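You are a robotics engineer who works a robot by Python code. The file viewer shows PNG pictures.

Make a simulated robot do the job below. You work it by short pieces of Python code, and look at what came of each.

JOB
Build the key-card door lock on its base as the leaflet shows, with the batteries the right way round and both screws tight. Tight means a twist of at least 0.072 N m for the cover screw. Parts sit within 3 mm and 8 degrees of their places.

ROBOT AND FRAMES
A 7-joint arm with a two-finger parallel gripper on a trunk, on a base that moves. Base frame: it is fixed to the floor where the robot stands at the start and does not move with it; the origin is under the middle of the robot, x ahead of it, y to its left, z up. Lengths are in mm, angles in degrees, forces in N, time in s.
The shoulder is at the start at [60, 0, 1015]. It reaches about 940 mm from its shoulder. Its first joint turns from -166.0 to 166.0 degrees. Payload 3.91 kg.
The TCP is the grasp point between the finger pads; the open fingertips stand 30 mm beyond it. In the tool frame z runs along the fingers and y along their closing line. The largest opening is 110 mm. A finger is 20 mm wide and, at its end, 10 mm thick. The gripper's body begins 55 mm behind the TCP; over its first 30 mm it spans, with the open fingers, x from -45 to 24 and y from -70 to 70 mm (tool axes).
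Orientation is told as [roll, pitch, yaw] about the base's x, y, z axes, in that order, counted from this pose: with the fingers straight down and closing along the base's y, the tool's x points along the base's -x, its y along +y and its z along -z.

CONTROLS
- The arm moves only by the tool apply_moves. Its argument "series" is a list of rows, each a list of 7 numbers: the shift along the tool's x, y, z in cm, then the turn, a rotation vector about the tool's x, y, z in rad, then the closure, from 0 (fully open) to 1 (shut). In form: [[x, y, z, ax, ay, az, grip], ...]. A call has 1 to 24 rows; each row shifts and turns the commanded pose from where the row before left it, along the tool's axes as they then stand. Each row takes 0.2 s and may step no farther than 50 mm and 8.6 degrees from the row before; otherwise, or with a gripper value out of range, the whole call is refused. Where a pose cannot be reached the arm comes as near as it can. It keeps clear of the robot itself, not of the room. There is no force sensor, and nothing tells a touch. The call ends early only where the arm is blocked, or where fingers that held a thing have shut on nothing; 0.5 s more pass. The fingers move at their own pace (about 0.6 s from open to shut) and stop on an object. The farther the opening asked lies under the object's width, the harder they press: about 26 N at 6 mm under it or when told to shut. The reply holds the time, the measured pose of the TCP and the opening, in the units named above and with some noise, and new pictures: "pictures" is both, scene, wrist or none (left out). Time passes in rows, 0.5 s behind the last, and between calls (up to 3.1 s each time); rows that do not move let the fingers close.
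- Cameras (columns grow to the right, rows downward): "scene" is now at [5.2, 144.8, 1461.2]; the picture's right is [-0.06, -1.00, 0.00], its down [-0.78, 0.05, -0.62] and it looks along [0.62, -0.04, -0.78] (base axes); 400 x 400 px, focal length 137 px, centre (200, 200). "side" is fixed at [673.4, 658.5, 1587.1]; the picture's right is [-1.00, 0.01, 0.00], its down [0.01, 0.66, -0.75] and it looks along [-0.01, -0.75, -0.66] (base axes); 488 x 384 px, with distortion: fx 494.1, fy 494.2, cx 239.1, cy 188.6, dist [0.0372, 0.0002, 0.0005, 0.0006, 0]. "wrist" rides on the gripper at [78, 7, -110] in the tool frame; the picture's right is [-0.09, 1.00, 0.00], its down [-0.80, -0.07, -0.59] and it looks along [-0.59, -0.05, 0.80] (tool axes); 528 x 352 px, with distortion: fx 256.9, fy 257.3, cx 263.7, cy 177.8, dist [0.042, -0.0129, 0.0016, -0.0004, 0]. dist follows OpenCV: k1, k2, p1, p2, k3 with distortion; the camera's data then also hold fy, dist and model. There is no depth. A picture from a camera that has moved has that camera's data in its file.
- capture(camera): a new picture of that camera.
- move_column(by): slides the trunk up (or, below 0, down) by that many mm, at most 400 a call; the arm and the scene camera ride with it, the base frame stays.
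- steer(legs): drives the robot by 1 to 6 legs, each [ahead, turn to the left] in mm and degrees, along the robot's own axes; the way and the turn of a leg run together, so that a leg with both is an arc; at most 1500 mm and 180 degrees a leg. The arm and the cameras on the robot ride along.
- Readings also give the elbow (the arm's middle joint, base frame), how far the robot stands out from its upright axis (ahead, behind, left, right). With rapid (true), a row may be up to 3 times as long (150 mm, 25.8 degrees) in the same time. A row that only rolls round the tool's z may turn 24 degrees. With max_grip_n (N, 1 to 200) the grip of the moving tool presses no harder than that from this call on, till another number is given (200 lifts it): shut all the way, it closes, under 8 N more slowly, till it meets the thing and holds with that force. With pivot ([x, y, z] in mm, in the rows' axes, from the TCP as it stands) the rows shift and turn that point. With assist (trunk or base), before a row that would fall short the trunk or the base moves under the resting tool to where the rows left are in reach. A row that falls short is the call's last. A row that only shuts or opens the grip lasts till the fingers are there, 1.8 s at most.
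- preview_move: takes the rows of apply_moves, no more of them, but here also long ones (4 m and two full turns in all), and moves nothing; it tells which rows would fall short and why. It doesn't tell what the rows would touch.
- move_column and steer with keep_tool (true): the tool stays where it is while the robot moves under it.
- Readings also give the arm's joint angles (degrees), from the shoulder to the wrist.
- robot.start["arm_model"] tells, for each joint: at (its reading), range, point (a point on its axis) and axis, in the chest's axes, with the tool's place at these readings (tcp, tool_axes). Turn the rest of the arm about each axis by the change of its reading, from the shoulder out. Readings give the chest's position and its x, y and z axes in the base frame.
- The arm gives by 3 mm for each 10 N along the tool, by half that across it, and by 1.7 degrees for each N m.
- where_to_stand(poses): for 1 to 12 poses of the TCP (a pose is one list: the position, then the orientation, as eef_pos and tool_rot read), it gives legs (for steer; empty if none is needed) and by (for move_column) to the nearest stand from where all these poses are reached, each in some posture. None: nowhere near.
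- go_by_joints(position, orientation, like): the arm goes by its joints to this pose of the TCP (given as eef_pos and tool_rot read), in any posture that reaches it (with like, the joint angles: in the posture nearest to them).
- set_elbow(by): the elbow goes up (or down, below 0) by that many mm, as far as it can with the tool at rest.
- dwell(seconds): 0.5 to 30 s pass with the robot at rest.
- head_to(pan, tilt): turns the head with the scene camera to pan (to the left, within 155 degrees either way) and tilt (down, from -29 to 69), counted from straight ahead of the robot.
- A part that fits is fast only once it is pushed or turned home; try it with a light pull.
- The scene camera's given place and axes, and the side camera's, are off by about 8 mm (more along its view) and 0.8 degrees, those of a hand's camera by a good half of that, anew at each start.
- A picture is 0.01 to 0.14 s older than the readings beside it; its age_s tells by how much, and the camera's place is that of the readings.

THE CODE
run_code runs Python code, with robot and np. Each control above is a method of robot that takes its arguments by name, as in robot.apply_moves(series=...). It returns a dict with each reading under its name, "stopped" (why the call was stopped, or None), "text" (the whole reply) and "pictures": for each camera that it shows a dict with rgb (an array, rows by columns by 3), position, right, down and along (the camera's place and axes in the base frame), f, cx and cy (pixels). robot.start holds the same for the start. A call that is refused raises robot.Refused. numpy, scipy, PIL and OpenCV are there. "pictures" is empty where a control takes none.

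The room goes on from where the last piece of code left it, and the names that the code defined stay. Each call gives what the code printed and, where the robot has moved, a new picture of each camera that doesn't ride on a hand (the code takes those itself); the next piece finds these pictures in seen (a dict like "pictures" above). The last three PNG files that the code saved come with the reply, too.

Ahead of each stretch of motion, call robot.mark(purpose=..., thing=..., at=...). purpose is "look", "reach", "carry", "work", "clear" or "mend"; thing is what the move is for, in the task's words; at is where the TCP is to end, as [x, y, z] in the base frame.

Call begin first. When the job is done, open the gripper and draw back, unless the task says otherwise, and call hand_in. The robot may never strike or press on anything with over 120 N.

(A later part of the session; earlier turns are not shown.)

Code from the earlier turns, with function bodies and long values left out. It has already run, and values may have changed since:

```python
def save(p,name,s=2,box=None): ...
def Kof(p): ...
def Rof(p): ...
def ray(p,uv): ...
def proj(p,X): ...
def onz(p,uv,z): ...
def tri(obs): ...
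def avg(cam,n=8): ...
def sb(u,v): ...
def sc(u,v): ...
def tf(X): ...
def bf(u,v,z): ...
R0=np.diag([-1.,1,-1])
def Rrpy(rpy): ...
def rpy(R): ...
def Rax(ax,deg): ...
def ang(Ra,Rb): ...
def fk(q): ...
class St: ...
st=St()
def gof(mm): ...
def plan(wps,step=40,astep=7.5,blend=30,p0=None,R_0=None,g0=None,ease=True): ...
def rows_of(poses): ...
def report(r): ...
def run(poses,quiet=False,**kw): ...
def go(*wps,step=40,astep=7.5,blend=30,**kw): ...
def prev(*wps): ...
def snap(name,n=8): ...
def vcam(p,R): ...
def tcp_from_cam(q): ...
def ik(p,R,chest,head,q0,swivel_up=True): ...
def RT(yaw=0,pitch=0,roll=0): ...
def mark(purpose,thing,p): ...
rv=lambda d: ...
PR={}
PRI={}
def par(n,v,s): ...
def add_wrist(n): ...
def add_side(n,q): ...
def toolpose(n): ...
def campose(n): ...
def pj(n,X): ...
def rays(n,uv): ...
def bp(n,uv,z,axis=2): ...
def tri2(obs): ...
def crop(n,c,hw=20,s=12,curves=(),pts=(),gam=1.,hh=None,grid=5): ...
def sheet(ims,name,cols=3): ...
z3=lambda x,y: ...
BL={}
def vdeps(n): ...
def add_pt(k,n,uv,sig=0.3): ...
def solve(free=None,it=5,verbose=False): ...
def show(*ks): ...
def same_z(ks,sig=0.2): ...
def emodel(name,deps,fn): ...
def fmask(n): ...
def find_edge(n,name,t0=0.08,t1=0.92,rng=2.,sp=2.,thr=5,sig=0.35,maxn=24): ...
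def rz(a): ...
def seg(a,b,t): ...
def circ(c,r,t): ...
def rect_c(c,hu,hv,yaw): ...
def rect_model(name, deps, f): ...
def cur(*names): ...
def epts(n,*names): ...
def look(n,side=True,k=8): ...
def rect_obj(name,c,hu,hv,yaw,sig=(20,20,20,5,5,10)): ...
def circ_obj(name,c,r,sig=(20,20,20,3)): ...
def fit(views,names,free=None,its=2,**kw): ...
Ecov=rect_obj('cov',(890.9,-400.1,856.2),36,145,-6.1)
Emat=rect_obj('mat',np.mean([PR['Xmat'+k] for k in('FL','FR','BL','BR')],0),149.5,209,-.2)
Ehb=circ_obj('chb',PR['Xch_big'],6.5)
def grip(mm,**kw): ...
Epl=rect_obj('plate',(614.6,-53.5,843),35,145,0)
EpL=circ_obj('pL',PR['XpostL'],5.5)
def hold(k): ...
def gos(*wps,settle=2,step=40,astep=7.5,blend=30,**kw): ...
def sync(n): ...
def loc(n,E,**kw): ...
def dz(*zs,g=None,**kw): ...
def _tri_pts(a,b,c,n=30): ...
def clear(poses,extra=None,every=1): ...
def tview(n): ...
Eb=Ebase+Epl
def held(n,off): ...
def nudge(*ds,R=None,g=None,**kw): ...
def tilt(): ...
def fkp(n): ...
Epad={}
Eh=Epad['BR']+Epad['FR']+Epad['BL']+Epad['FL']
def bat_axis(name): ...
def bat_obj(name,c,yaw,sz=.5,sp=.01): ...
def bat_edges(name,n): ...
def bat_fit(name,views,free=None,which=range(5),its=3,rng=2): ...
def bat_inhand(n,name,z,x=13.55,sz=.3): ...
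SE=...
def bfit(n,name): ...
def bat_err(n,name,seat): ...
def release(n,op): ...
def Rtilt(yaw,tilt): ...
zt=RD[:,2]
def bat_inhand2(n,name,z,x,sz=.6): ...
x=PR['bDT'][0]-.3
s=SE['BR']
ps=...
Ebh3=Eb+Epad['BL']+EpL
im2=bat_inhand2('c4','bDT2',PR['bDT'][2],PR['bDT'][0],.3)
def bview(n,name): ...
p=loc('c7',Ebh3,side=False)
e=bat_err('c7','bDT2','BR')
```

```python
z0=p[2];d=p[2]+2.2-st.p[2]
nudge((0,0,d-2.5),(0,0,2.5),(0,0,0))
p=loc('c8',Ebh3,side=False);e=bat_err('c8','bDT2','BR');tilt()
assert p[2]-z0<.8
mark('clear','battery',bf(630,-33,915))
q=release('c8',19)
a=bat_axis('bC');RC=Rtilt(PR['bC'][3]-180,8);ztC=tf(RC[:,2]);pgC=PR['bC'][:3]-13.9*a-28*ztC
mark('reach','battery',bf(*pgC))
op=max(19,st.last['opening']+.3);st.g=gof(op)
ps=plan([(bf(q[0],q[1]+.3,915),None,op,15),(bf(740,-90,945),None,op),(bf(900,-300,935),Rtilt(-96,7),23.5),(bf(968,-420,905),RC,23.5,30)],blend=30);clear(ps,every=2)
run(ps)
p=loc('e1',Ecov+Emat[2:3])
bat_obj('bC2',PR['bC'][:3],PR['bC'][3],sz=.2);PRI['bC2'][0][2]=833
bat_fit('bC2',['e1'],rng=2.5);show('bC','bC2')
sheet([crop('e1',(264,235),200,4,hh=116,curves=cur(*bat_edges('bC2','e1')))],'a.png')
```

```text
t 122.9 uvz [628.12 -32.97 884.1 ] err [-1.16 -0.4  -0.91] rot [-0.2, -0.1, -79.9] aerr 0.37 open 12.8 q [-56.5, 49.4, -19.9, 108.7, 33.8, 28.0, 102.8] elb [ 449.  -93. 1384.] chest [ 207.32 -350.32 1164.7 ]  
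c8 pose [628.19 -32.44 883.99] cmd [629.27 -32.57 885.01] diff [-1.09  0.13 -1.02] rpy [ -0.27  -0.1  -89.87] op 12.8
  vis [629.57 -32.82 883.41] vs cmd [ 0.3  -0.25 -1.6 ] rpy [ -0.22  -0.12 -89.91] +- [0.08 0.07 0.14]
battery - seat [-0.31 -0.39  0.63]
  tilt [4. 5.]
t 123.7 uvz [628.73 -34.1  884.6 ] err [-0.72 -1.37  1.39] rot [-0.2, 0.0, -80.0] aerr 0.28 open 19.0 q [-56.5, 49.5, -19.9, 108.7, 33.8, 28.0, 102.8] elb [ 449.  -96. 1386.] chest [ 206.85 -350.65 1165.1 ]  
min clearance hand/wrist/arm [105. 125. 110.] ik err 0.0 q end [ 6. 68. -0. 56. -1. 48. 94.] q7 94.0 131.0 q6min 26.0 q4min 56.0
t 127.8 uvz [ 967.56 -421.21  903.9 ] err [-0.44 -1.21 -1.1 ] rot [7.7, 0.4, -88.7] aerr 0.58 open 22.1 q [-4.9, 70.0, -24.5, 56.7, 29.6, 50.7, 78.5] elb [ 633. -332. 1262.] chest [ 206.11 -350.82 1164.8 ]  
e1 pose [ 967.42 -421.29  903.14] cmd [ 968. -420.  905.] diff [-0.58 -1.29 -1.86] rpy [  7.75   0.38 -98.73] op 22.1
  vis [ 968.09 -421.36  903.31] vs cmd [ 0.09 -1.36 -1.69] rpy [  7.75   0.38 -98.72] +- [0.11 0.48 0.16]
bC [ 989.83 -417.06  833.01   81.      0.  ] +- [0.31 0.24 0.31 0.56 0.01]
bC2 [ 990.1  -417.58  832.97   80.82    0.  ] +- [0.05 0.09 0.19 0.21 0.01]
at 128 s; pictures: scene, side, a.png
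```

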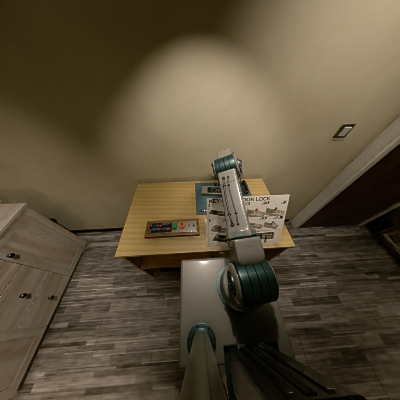

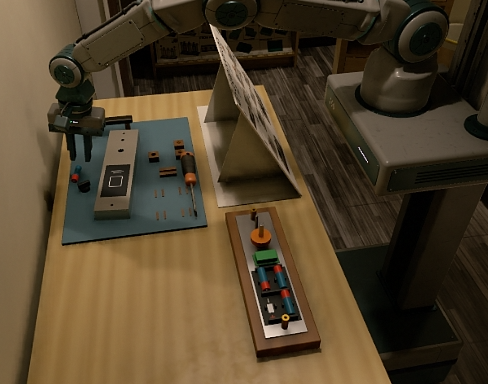

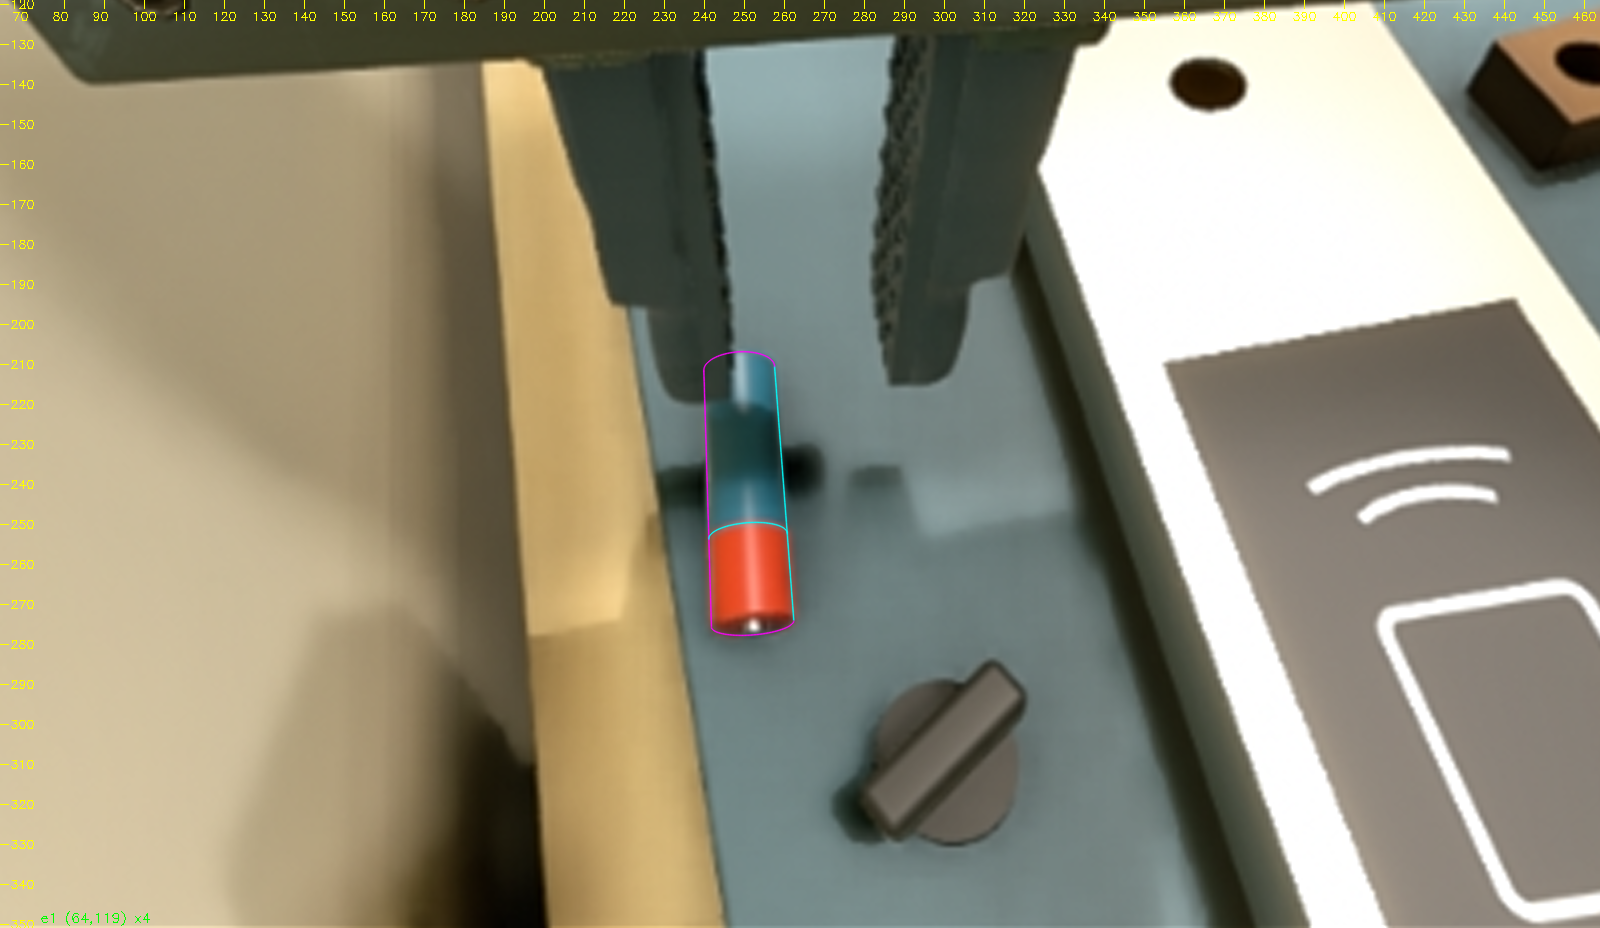

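```python
a=bat_axis('bC2');RC=Rtilt(PR['bC2'][3]-180.2,8.3);ztC=tf(RC[:,2]);pgC=PR['bC2'][:3]-13.6*a-28*ztC
op=st.last['opening']+.5
gos((bf(*(pgC-26*ztC)),RC,23.5,20),(bf(*(pgC-14*ztC)),RC,23.5,15),blend=8,settle=0)
p=loc('e2',Ecov+Emat[2:3]+Ehb+bat_edges('bC2','e2'))
rel=(PR['bC2'][:3]-p)@toolpose('e2')[1]@R0;print(rel)
g=st.g;p0=st.p+RC@R0@np.array([rel[0]+13.7,rel[1],0]);zt=RC[:,2];d=-rel[2]-27.7
run([(p0+.45*d*zt,RC,g),(p0+.85*d*zt,RC,g),(p0+d*zt,RC,g),(p0+d*zt,RC,1.)])
p=loc('e3',Ecov+Emat[2:3]+Ehb,side=False)
rel=(PR['bC2'][:3]-p)@toolpose('e3')[1]@R0;print(rel)
sheet([bat_inhand2('e3','bCT',rel[2],rel[0])],'a.png')
```

```text
t 129.0 uvz [ 981.12 -429.5   874.7 ] err [-0.82  0.53  0.17] rot [8.2, 0.4, -89.2] aerr 0.45 open 22.1 q [-2.9, 75.8, -24.4, 49.0, 29.7, 51.6, 80.0] elb [ 644. -346. 1226.] chest [ 206.15 -350.62 1164.8 ]  
e2 pose [ 981.56 -429.6   873.93] cmd [ 981.95 -430.02  874.53] diff [-0.39  0.42 -0.6 ] rpy [  8.18   0.41 -99.19] op 22.1
  vis [ 982.52 -430.41  873.5 ] vs cmd [ 0.57 -0.39 -1.03] rpy [  8.17   0.36 -99.22] +- [0.06 0.08 0.1 ]
[-13.62  -0.4  -40.97]
t 130.4 uvz [ 983.69 -431.06  861.8 ] err [ 0.25 -0.72  0.46] rot [8.1, 0.4, -89.2] aerr 0.48 open 12.9 q [-2.6, 77.6, -24.2, 47.3, 29.8, 51.4, 80.4] elb [ 645. -345. 1210.] chest [ 206.01 -350.8  1164.8 ]  
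e3 pose [ 983.17 -430.51  860.89] cmd [ 983.44 -430.35  861.34] diff [-0.27 -0.16 -0.44] rpy [  8.1    0.36 -99.22] op 12.9
  vis [ 983.8  -430.63  860.24] vs cmd [ 0.36 -0.28 -1.09] rpy [  8.11   0.34 -99.2 ] +- [0.1  0.49 0.19]
[-13.72   0.23 -27.67]
bCT [-13.71   0.19 -27.8  179.91   0.04] +- [0.1  0.07 0.24 0.26 0.14]
at 130 s; pictures: scene, side, a.png
```

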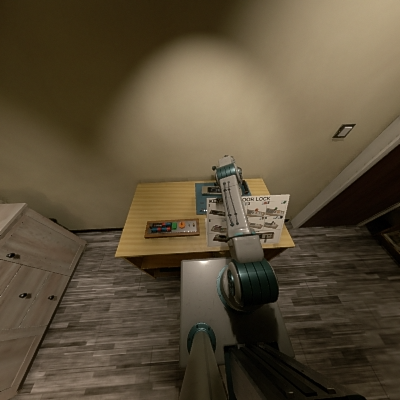

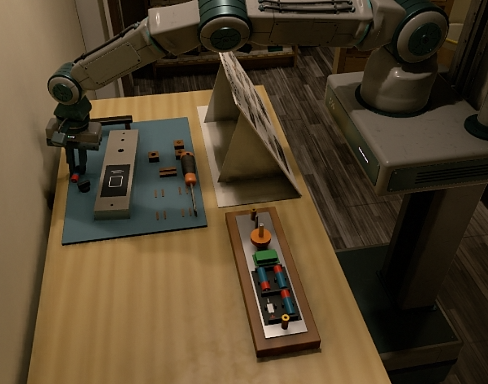

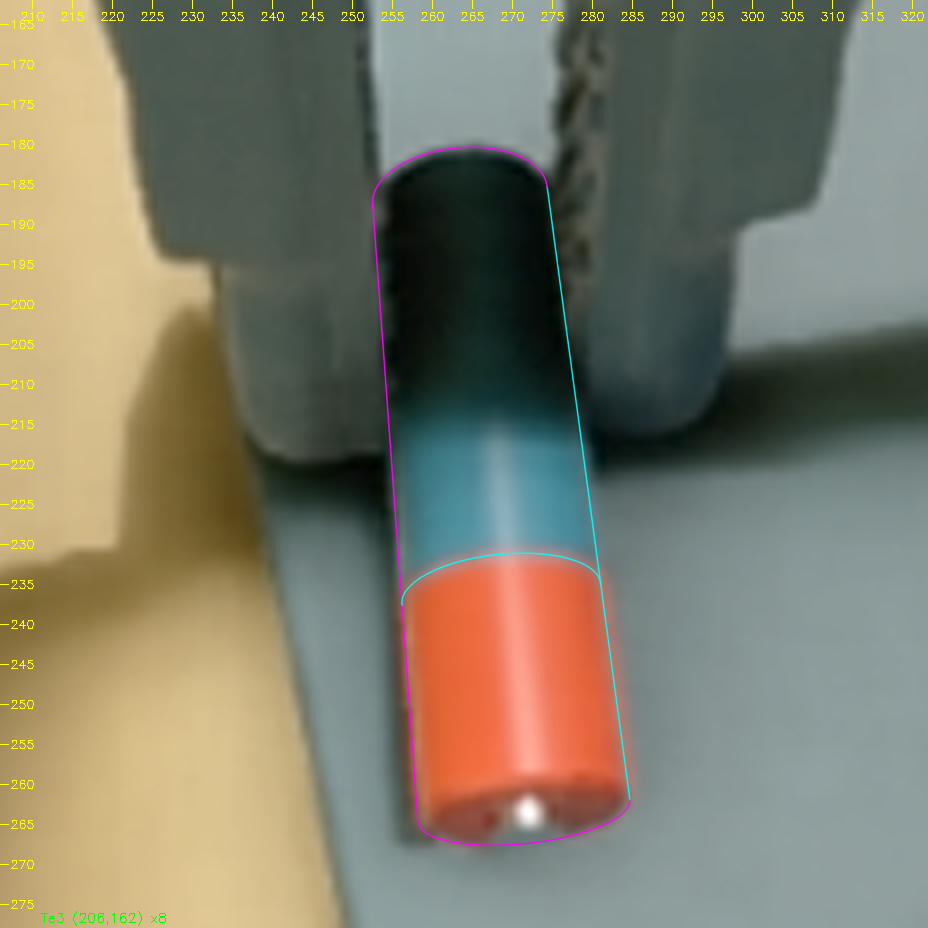

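```python
x=PR['bCT'][0]-.3;s=SE['BL']
mark('carry','battery',bf(s[0],s[1]+x,882.5))
ps=plan([(st.p-45*zt,None,0,22),(bf(915,-340,940),Rtilt(-96,6),0),(bf(740,-80,945),RT(-90.2),0),(bf(s[0]+12,s[1]+x-8,928),RT(-90.2),0),(bf(s[0]+.3,s[1]+x-.2,898.5),RT(-90.2),0,15)],blend=40);clear(ps,every=2)
run(ps+[ps[-1]]*2)
PR['pL'][:3]=PR['XpostL']
Ebh4=Eb+EpL
p=loc('e4',Ebh4)
im2=bat_inhand2('e4','bCT2',PR['bCT'][2],PR['bCT'][0],.3);e=bat_err('e4','bCT2','BL')
sheet([crop('e4',(284,235),110,4,hh=116,gam=.6,curves=cur(*Epl,*EpL)),im2],'a.png')
```

```text
min clearance hand/wrist/arm [111. 129.  95.] ik err 0.0 q end [-46.  49.  -0. 101.   0.  30. 136.] q7 93.0 136.0 q6min 30.0 q4min 51.0
t 134.9 uvz [630.16  25.26 900.2 ] err [0.16 1.32 1.7 ] rot [-0.2, 0.0, -80.2] aerr 0.20 open 12.9 q [-62.0, 51.2, -22.3, 100.6, 31.8, 34.7, 111.0] elb [ 429.  -76. 1377.] chest [ 205.93 -350.69 1164.8 ]  
e4 pose [629.88  24.45 900.02] cmd [630.    23.94 898.5 ] diff [-0.12  0.51  1.52] rpy [ -0.27  -0.03 -90.24] op 12.9
  vis [630.24  24.36 899.33] vs cmd [0.24 0.42 0.83] rpy [ -0.28  -0.1  -90.26] +- [0.08 0.06 0.17]
bCT2 [-13.84   0.03 -27.62 179.99   0.12] +- [0.09 0.08 0.2  0.3  0.14]
battery - seat [ 0.5   0.3  17.18]
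at 135 s; pictures: scene, side, a.png
```

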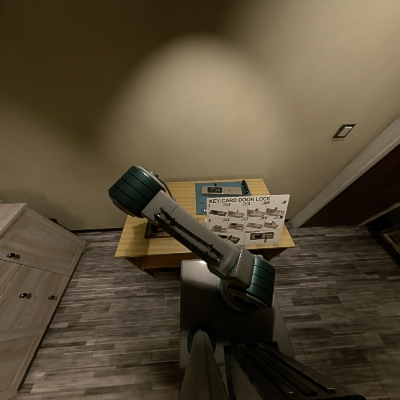

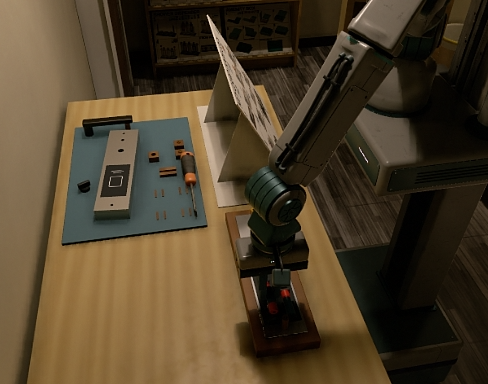

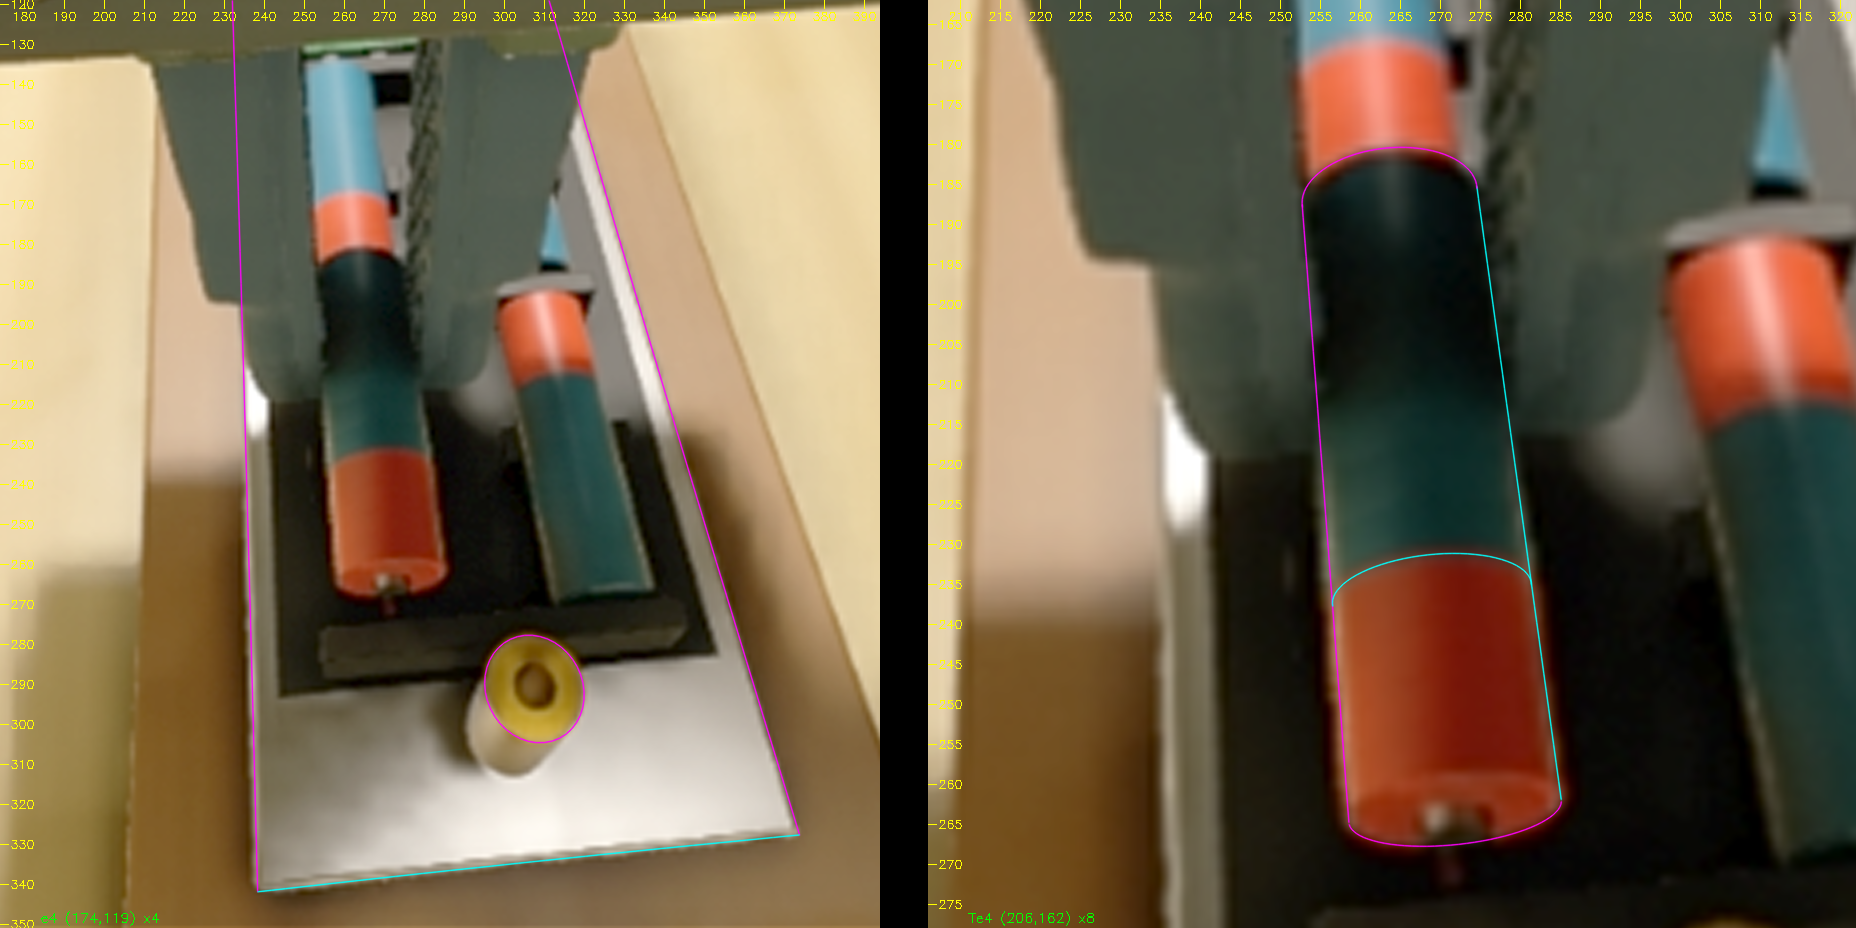

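```python
mark('work','battery',bf(629.7,24,882.2))
nudge((-e[0],-e[1]-.3,-3),(0,0,-1.8))
p=loc('e5',Ebh4,side=False);e=bat_err('e5','bCT2','BL');tilt()
nudge((-.9*e[0],-.9*(e[1]+.2),-1.5),(0,0,-3.5),(0,0,-4),(0,0,-3.2))
p=loc('e6',Ebh4,side=False);e=bat_err('e6','bCT2','BL');tilt()
ims=[bview('e6','bCT2')]
if e[2]<4:
    nudge((.1,.1,-2.5),(.1,.1,-3),(0,0,0))
    p=loc('e7',Ebh4,side=False);e=bat_err('e7','bCT2','BL');tilt();ims.append(bview('e7','bCT2'))
sheet(ims,'a.png')
```

```text
t 135.6 uvz [631.45  22.8  894.  ] err [ 1.95 -0.54  0.3 ] rot [-0.2, 0.0, -80.2] aerr 0.20 open 12.9 q [-61.6, 51.8, -22.0, 100.5, 32.0, 34.2, 110.7] elb [ 430.  -73. 1371.] chest [ 206.07 -350.51 1164.8 ]  
e5 pose [631.37  22.87 894.06] cmd [629.5   23.34 893.7 ] diff [ 1.87 -0.47  0.36] rpy [ -0.28  -0.03 -90.2 ] op 12.9
  vis [631.3   23.13 893.67] vs cmd [ 1.8  -0.21 -0.03] rpy [ -0.34  -0.1  -90.2 ] +- [0.08 0.06 0.16]
battery - seat [ 1.52 -0.92 11.53]
  tilt [2. 3.]
t 136.8 uvz [628.39  24.45 883.8 ] err [0.26 0.46 2.3 ] rot [-0.3, 0.1, -80.2] aerr 0.32 open 12.9 q [-61.3, 52.8, -21.2, 100.5, 32.7, 32.9, 110.4] elb [ 434.  -71. 1366.] chest [ 205.82 -350.77 1164.8 ]  
e6 pose [628.49  24.07 883.9 ] cmd [628.14  23.99 881.5 ] diff [0.36 0.08 2.4 ] rpy [ -0.26   0.13 -90.26] op 12.9
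  vis [629.53  23.8  883.88] vs cmd [ 1.4  -0.19  2.38] rpy [ -0.29   0.07 -90.28] +- [0.07 0.05 0.15]
battery - seat [-0.2  -0.17  1.77]
  tilt [-1.  0.]
t 137.5 uvz [629.52  23.34 883.2 ] err [ 1.18 -0.85  7.2 ] rot [-0.3, 0.2, -80.2] aerr 0.36 open 12.9 q [-61.0, 53.2, -21.0, 100.2, 32.8, 32.9, 110.2] elb [ 435.  -71. 1365.] chest [ 205.64 -351.75 1165.6 ]  
e7 pose [629.23  23.46 883.17] cmd [628.34  24.19 876.  ] diff [ 0.9  -0.73  7.17] rpy [ -0.26   0.17 -90.17] op 12.9
  vis [629.8   23.81 881.9 ] vs cmd [ 1.46 -0.38  5.9 ] rpy [ -0.32   0.07 -90.25] +- [0.06 0.05 0.14]
battery - seat [ 0.04 -0.16 -0.2 ]
  tilt [-7. -5.]
at 138 s; pictures: scene, side, a.png
```

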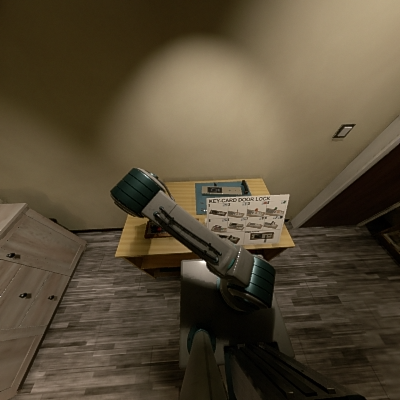

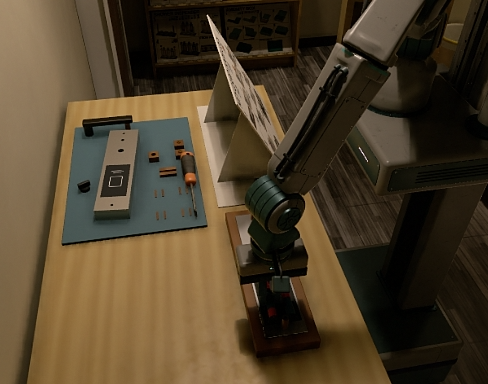

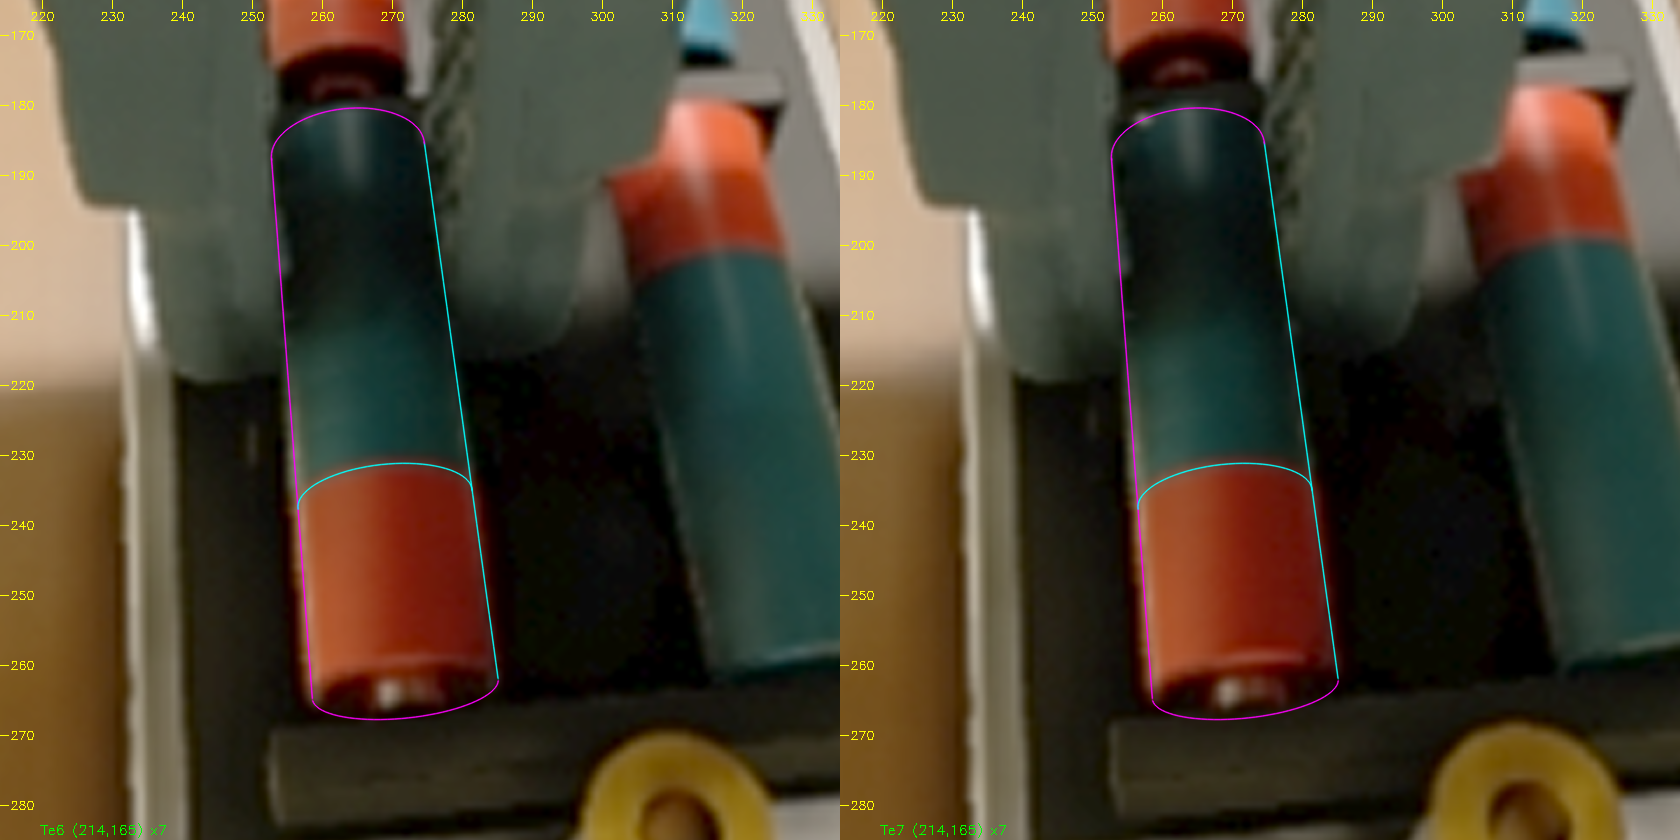

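```python
z0=p[2];d=p[2]+2.2-st.p[2]
nudge((.4,0,d-2.5),(0,0,2.5),(0,0,0))
p=loc('e8',Ebh4,side=False);e=bat_err('e8','bCT2','BL');tilt()
assert p[2]-z0<.9
mark('clear','battery',bf(630,24,915))
q=release('e8',19)
op=max(19,st.last['opening']+.3);st.g=gof(op)
ca=rz(PR['cov'][5])@np.array([0,-1.,0]);pgK=PR['cov'][:3]+14*ca;pgK[2]=870
mark('reach','cover',bf(*pgK))
go((bf(q[0],q[1],915),None,op,15),(bf(665,-5,985),RT(-91),60),blend=20)
p=loc('e9',Ebh4)
for k,y in(('FR',-90),('FL',-90),('BR',90),('BL',90)):
    bat_obj('f'+k,SE[k],y,sz=3,sp=3);bat_fit('f'+k,['e9'],which=(0,1,3));show('f'+k)
sheet([crop('e9',(314,245),110,5,hh=106,gam=.7)],'a.png')
```

```text
t 138.3 uvz [629.55  23.54 883.6 ] err [ 0.82 -0.65 -0.5 ] rot [-0.3, -0.1, -80.2] aerr 0.32 open 12.9 q [-61.4, 53.1, -21.4, 100.2, 32.5, 33.3, 110.6] elb [ 433.  -72. 1366.] chest [ 206.87 -348.82 1165.2 ]  
e8 pose [629.62  23.3  883.01] cmd [628.74  24.19 884.1 ] diff [ 0.89 -0.89 -1.09] rpy [ -0.29  -0.15 -90.23] op 12.9
  vis [629.78  23.94 882.15] vs cmd [ 1.04 -0.25 -1.95] rpy [ -0.37  -0.26 -90.28] +- [0.07 0.05 0.14]
battery - seat [-0.   -0.2  -0.03]
  tilt [3. 5.]
t 139.1 uvz [629.68  23.72 882.7 ] err [ 0.33 -0.32  0.75] rot [-0.3, 0.3, -80.4] aerr 0.47 open 18.5 q [-61.0, 53.1, -21.0, 100.3, 32.8, 32.7, 110.1] elb [ 434.  -73. 1365.] chest [ 206.52 -349.07 1165.4 ]  
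t 140.9 uvz [663.75  -6.56 986.8 ] err [-1.25 -1.56  1.8 ] rot [-0.2, 0.0, -80.7] aerr 0.36 open 59.4 q [-60.5, 42.6, -27.3, 100.3, 26.9, 43.8, 110.4] elb [ 420. -115. 1422.] chest [ 206.56 -348.87 1165.4 ]  
e9 pose [663.72  -6.5  986.24] cmd [665.  -5. 985.] diff [-1.28 -1.5   1.24] rpy [ -0.17  -0.06 -90.75] op 59.4
  vis [664.31  -6.5  985.38] vs cmd [-0.69 -1.5   0.38] rpy [ -0.09  -0.05 -90.7 ] +- [0.2 0.5 0.3]
fFR [599.24 -15.9  857.53 -93.04  -3.85] +- [0.59 0.8  1.82 0.91 2.67]
fFL [599.57  39.46 858.55 -91.37  -3.6 ] +- [0.44 0.31 1.39 0.73 2.22]
fBR [628.85 -19.75 852.97  90.49  -0.02] +- [0.31 0.73 1.65 0.57 2.64]
fBL [630.94  38.27 863.03  89.76   2.09] +- [0.25 0.3  1.33 0.43 2.04]
at 141 s; pictures: scene, side, a.png
```

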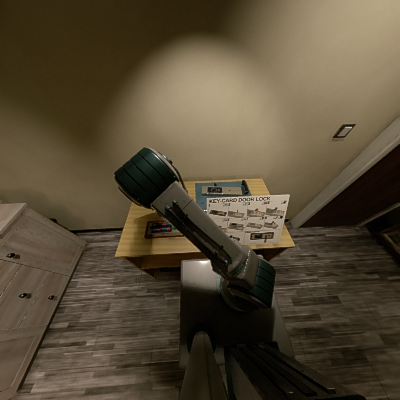

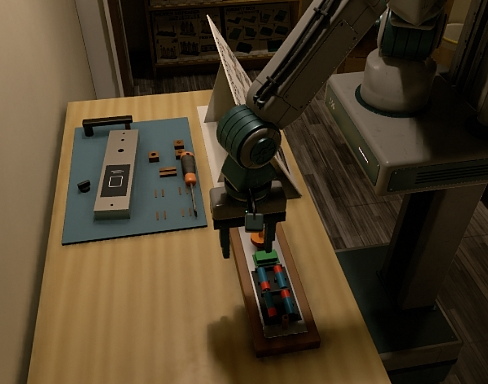

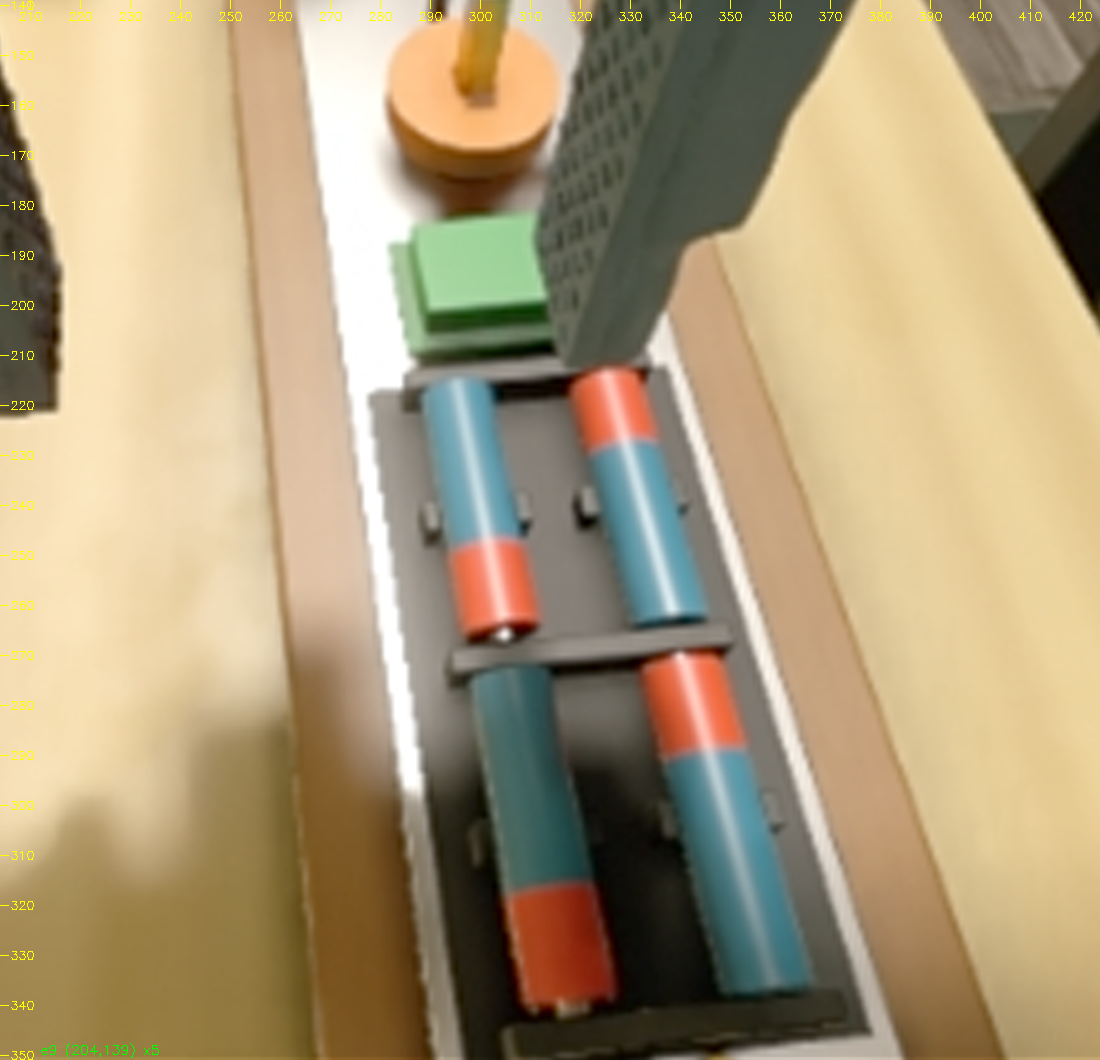

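```python
for k in list(BL):
    if isinstance(k,tuple) and len(k)==2 and k[0]=='e9' and k[1][0]=='f': BL.pop(k)
cv={'e9':[],'Se9':[]}
for k,y in(('FR',-90),('FL',-90),('BR',90),('BL',90)):
    bat_obj('f'+k,SE[k]-[0,.3*np.sign(y),0],y,sz=3,sp=3)
    for n in cv: cv[n]+=cur(*bat_edges('f'+k,n))
sheet([crop('e9',(325,280),50,8,hh=72,gam=.7,curves=cv['e9']),crop('Se9',(276,290),30,16,hh=36,gam=.6,curves=cv['Se9'])],'a.png')
for k in('FR','FL','BR','BL'):
    bat_fit('f'+k,['e9','Se9'],which=(0,1,3),rng=1.2);show('f'+k)
    for kk in list(BL):
        if isinstance(kk,tuple) and len(kk)==2 and kk[1].startswith('f'+k): BL.pop(kk)
```

```text
fFR [598.13 -17.24 854.37 -92.48  -3.62] +- [0.34 0.52 1.07 0.86 2.55]
fFL [598.74  39.03 855.8  -91.83  -4.72] +- [0.29 0.25 0.93 0.7  2.15]
fBR [628.93 -19.67 853.23  90.4    0.08] +- [0.2  0.52 1.01 0.55 2.57]
fBL [629.54  36.95 854.18  90.01  -0.56] +- [0.14 0.25 0.76 0.44 2.1 ]
at 141 s; pictures: a.png
```

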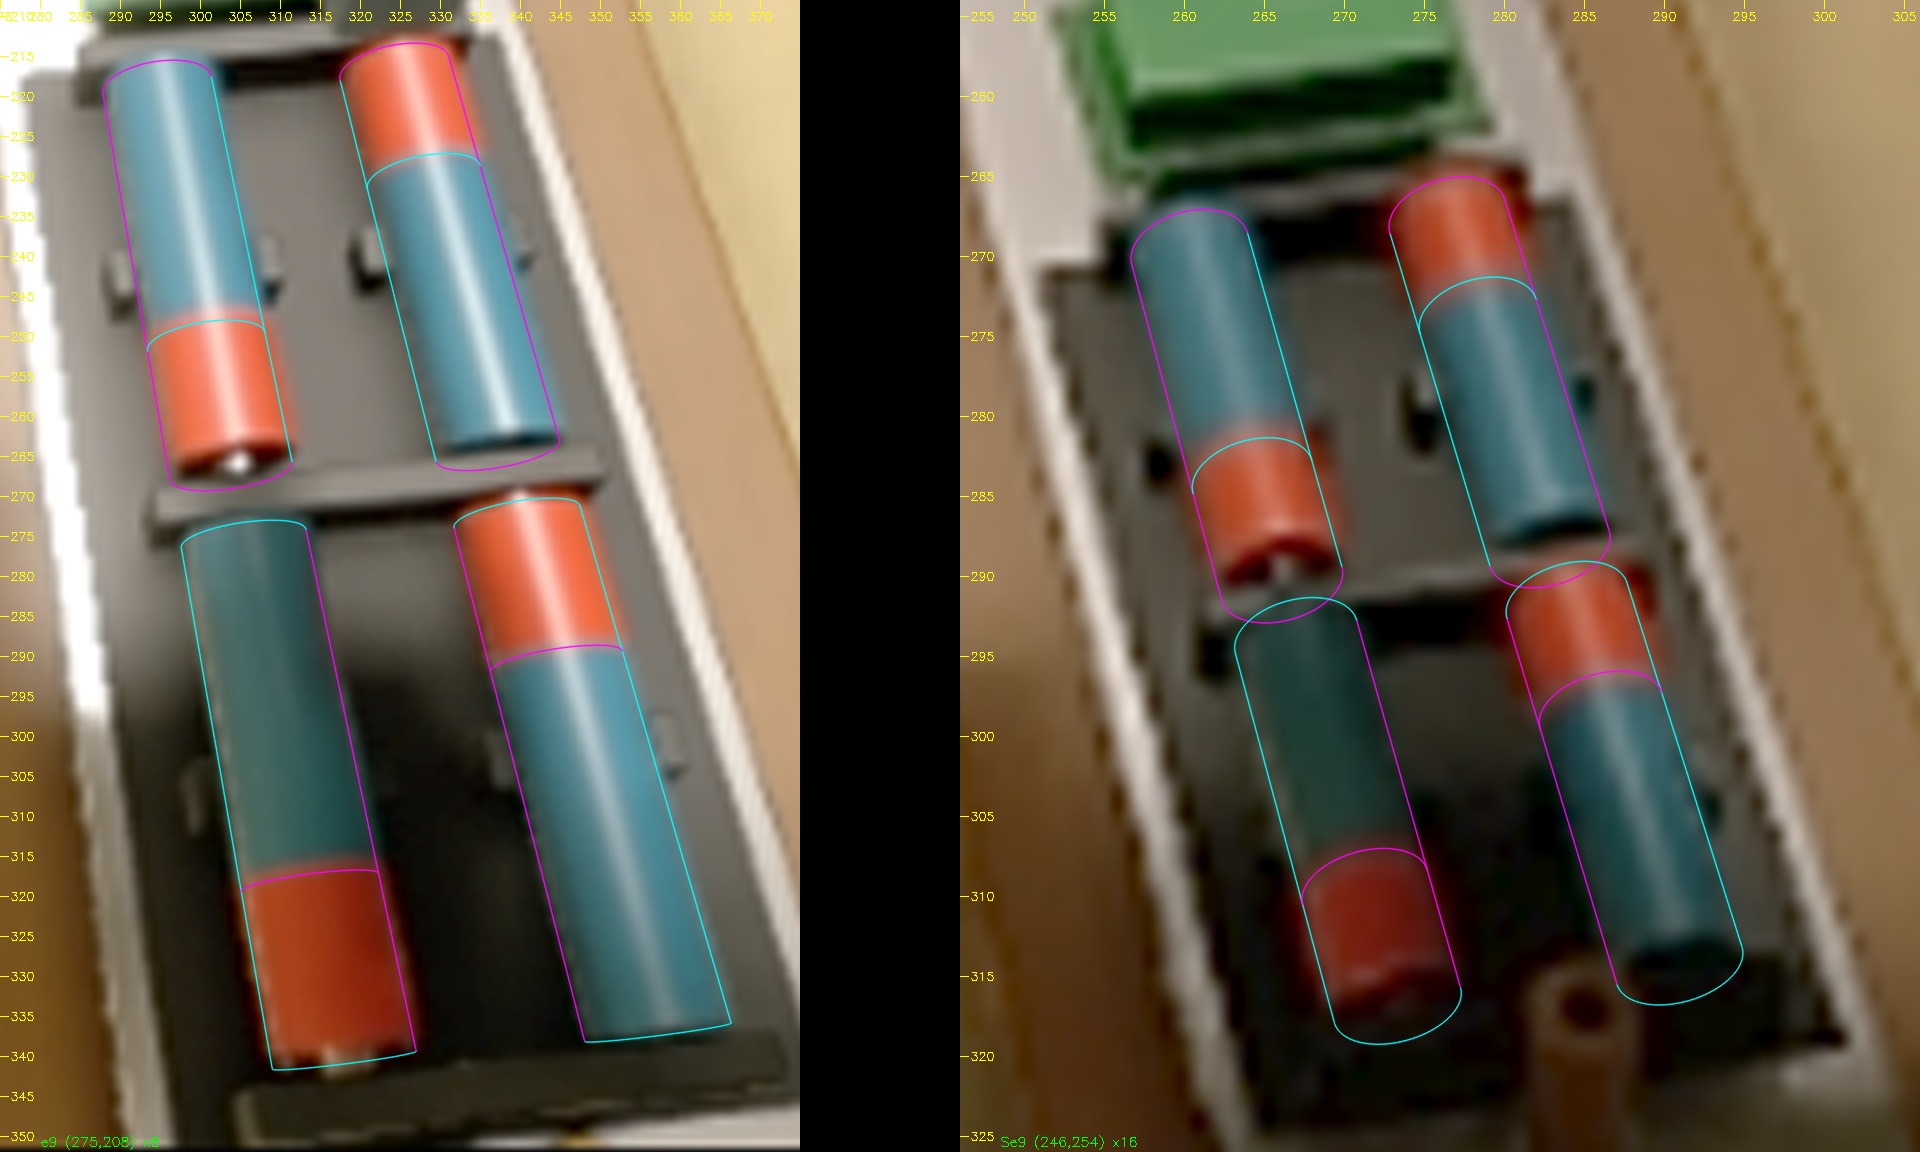

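```python
for k in list(BL):
    if isinstance(k,tuple) and len(k)==2 and (k[0] in('c3','b2') or k[1] in('pL',) or k[1].startswith('bA3')): BL.pop(k)
cs=bp('e1',[(355,209.5),(443,193.5)],855.7);cs2=bp('c1',[(278.3,162.5),(343.7,159.3)],855.7);print(cs,cs2)
Epan=rect_obj('pan',np.r_[cs,cs2].mean(0),29,54,-6)
for n in('trav2','trav3','sp1','S0','e1','e2','c1','sp2'):
    for k in Epan: find_edge(n,k,rng=2)
for n in('e1','e2','sp3'): find_edge(n,'chb',0,.95,rng=1.5)
add_pt('postL','e4',(307.6,290.5))
solve(it=4);show('wt','wr','cov','pan','chb','chr','Xch_l','Xch_knob','XpostL','XpostR','plate','Xsp2','Xbladetop','hubc')
ca=rz(PR['cov'][5])@np.array([0,-1.,0]);pgK=PR['cov'][:3]+14*ca;pgK[2]=870;RK=RT(PR['cov'][5]-90)
ps=plan([(bf(840,-200,985),RT(-94),85),(bf(pgK[0],pgK[1]+25,940),RK,92),(bf(*pgK[:2],900),RK,92,20)],blend=40);clear(ps+[(bf(*pgK),RK,0)],every=2)
run(ps+[ps[-1]])
p=loc('k1',Ecov+Epan+Ehb)
sheet([crop('k1',(264,235),200,4,hh=116,curves=cur(*Epan,*Ehb))],'a.png')
```

```text
[[ 917.01 -408.67  855.7 ]
 [ 861.51 -402.88  855.7 ]] [[ 928.91 -299.11  855.7 ]
 [ 873.8  -293.85  855.7 ]]
wt [1.47 0.81 0.42] +- [0.12 0.09 0.18]
wr [-0.19  0.16 -0.  ] +- [0.02 0.02 0.03]
cov [ 890.09 -399.87  855.9    36.09  146.15   -5.99] +- [0.13 0.14 0.17 0.04 0.08 0.04]
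pan [ 895.35 -350.23  856.33   27.78   54.76   -5.94] +- [0.13 0.14 0.18 0.04 0.07 0.07]
chb [ 883.91 -459.51  855.99    6.73] +- [0.16 0.16 0.21 0.05]
chr [ 876.36 -530.18  856.01    2.82] +- [0.57 0.41 1.33 0.09]
Xch_l [ 903.81 -269.92  855.96] +- [0.54 0.58 0.45]
Xch_knob [ 879.25 -502.54  855.97] +- [0.41 0.34 0.44]
XpostL [614.23  77.25 873.07] +- [0.15 0.16 0.28]
XpostR [ 613.68 -184.41  872.97] +- [0.24 0.26 0.33]
plate [613.92 -53.27 845.63  36.64 146.47  -0.07] +- [0.09 0.09 0.2  0.02 0.09 0.03]
Xsp2 [ 614.24 -113.21  901.46] +- [0.25 0.24 0.84]
Xbladetop [ 614.83 -156.81  878.3 ] +- [0.27 0.25 0.67]
hubc [ 613.8  -113.11  857.29   11.97] +- [0.17 0.13 0.4  0.09]
min clearance hand/wrist/arm [117. 138. 102.] ik err 0.0 q end [ 6. 63. -0. 73.  0. 44. 90.] q7 90.0 126.0 q6min 41.0 q4min 73.0
t 144.3 uvz [ 886.65 -412.43  898.8 ] err [-1.97  1.36 -1.2 ] rot [-0.3, 0.2, -85.9] aerr 0.37 open 90.2 q [-7.6, 62.5, -24.0, 74.3, 28.7, 49.3, 72.4] elb [ 619. -319. 1310.] chest [ 206.7 -349.2 1165.4]  
k1 pose [ 887.34 -412.71  898.6 ] cmd [ 888.63 -413.79  900.  ] diff [-1.29  1.09 -1.4 ] rpy [ -0.28   0.19 -95.88] op 90.2
  vis [ 888.04 -413.    899.62] vs cmd [-0.58  0.79 -0.38] rpy [ -0.27   0.17 -95.83] +- [0.07 0.1  0.12]
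at 144 s; pictures: scene, side, a.png
```

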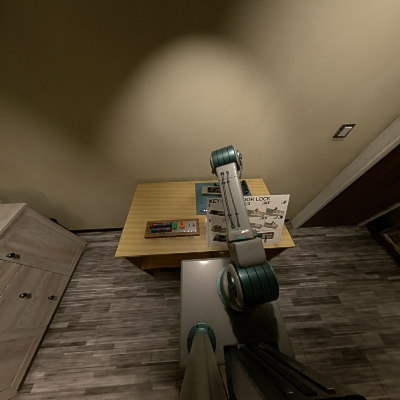

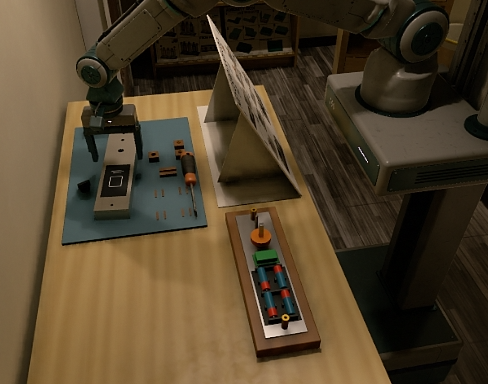

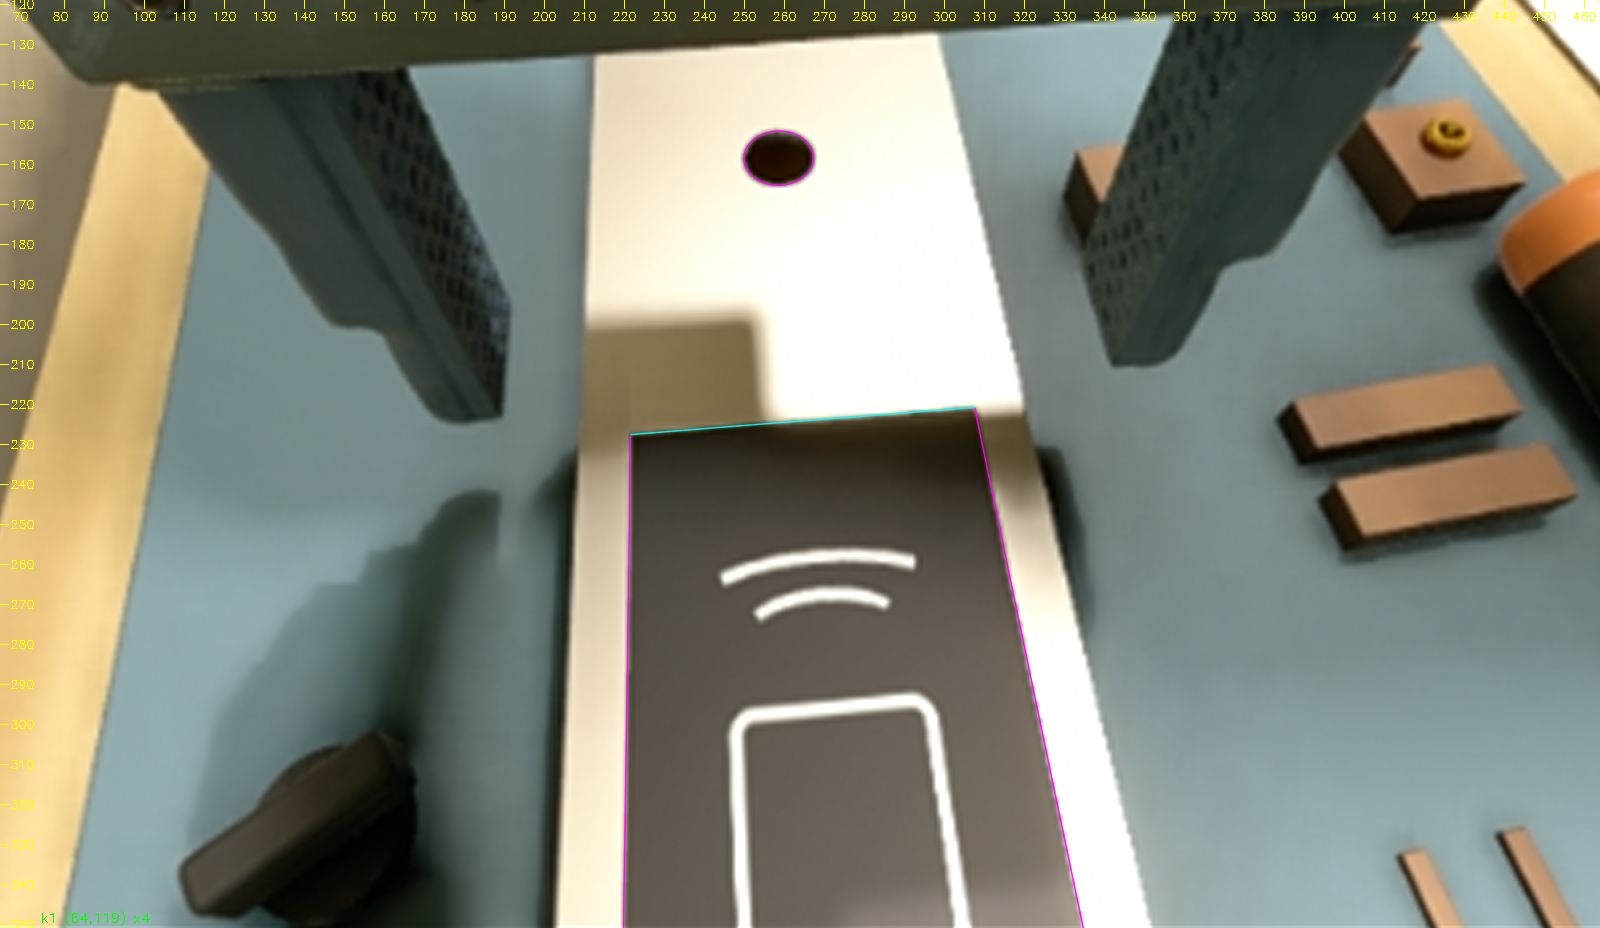

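```python
u,v=pgK[:2]+[.3,-.6];g=st.g
run([(bf(u,v,889),RK,g),(bf(u,v,877),RK,gof(86)),(bf(u,v,870.5),RK,gof(82)),(bf(u,v,870.5),RK,1.)])
look('k2',side=False)
def cover_obj(name,c,yaw,sig=(10,10,3,2,2,5)):
    par(name,[*c,0,0,yaw],sig)
    def X(L): q=PR[name];return q[:3]+np.array(L,float)@(rv([q[3],q[4],0])@rz(q[5])).T
    E={'top':rect_model(name+'t',[name],lambda:X(rect_c((0,0,0),36.1,146.15,0))),'pan':rect_model(name+'p',[name],lambda:X(rect_c((0,49.92,.4),27.78,54.76,0)))}
    for k,y,r in(('big',-59.96,6.7),('knob',-103.3,3.6),('R',-131,2.8),('L',131,2.8)):
        emodel(name+k,[name],lambda t,y=y,r=r:X(circ((0,y,0),r,t)));E[k]=[name+k]
    E['X']=X;return E
def cover_inhand(n,name,c):
    t=tview(n);K=cover_obj(name,c,90)
    E=K['top']+K['pan']+K['big'];fit([t],E,free=[name],rng=3,its=1);fit([t],E,free=[name],rng=1.5,its=2);show(name)
    return K,crop(t,(264,235),100,4,hh=116,curves=cur(K['top'][0],K['top'][2],*K['pan'],*K['big']),gam=.8)
KT,im=cover_inhand('k2','KT',(-14,0,-14.5));sheet([im],'a.png')
```

```text
t 146.2 uvz [ 888.1  -414.01  868.8 ] err [-0.82  0.39 -1.7 ] rot [-0.1, 0.1, -85.9] aerr 0.17 open 71.8 q [-6.9, 65.6, -23.1, 73.1, 29.4, 47.1, 72.0] elb [ 629. -320. 1292.] chest [ 206.59 -349.28 1165.4 ]  
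k2 pose [ 888.1  -414.4   869.65] cmd [ 888.93 -414.39  870.5 ] diff [-0.83 -0.   -0.85] rpy [ -0.09   0.09 -95.94] op 71.8
KT [-14.84   0.17 -14.21  -0.21   0.15  89.91] +- [0.09 0.05 0.11 0.3  0.12 0.06]
at 146 s; pictures: scene, side, a.png
```

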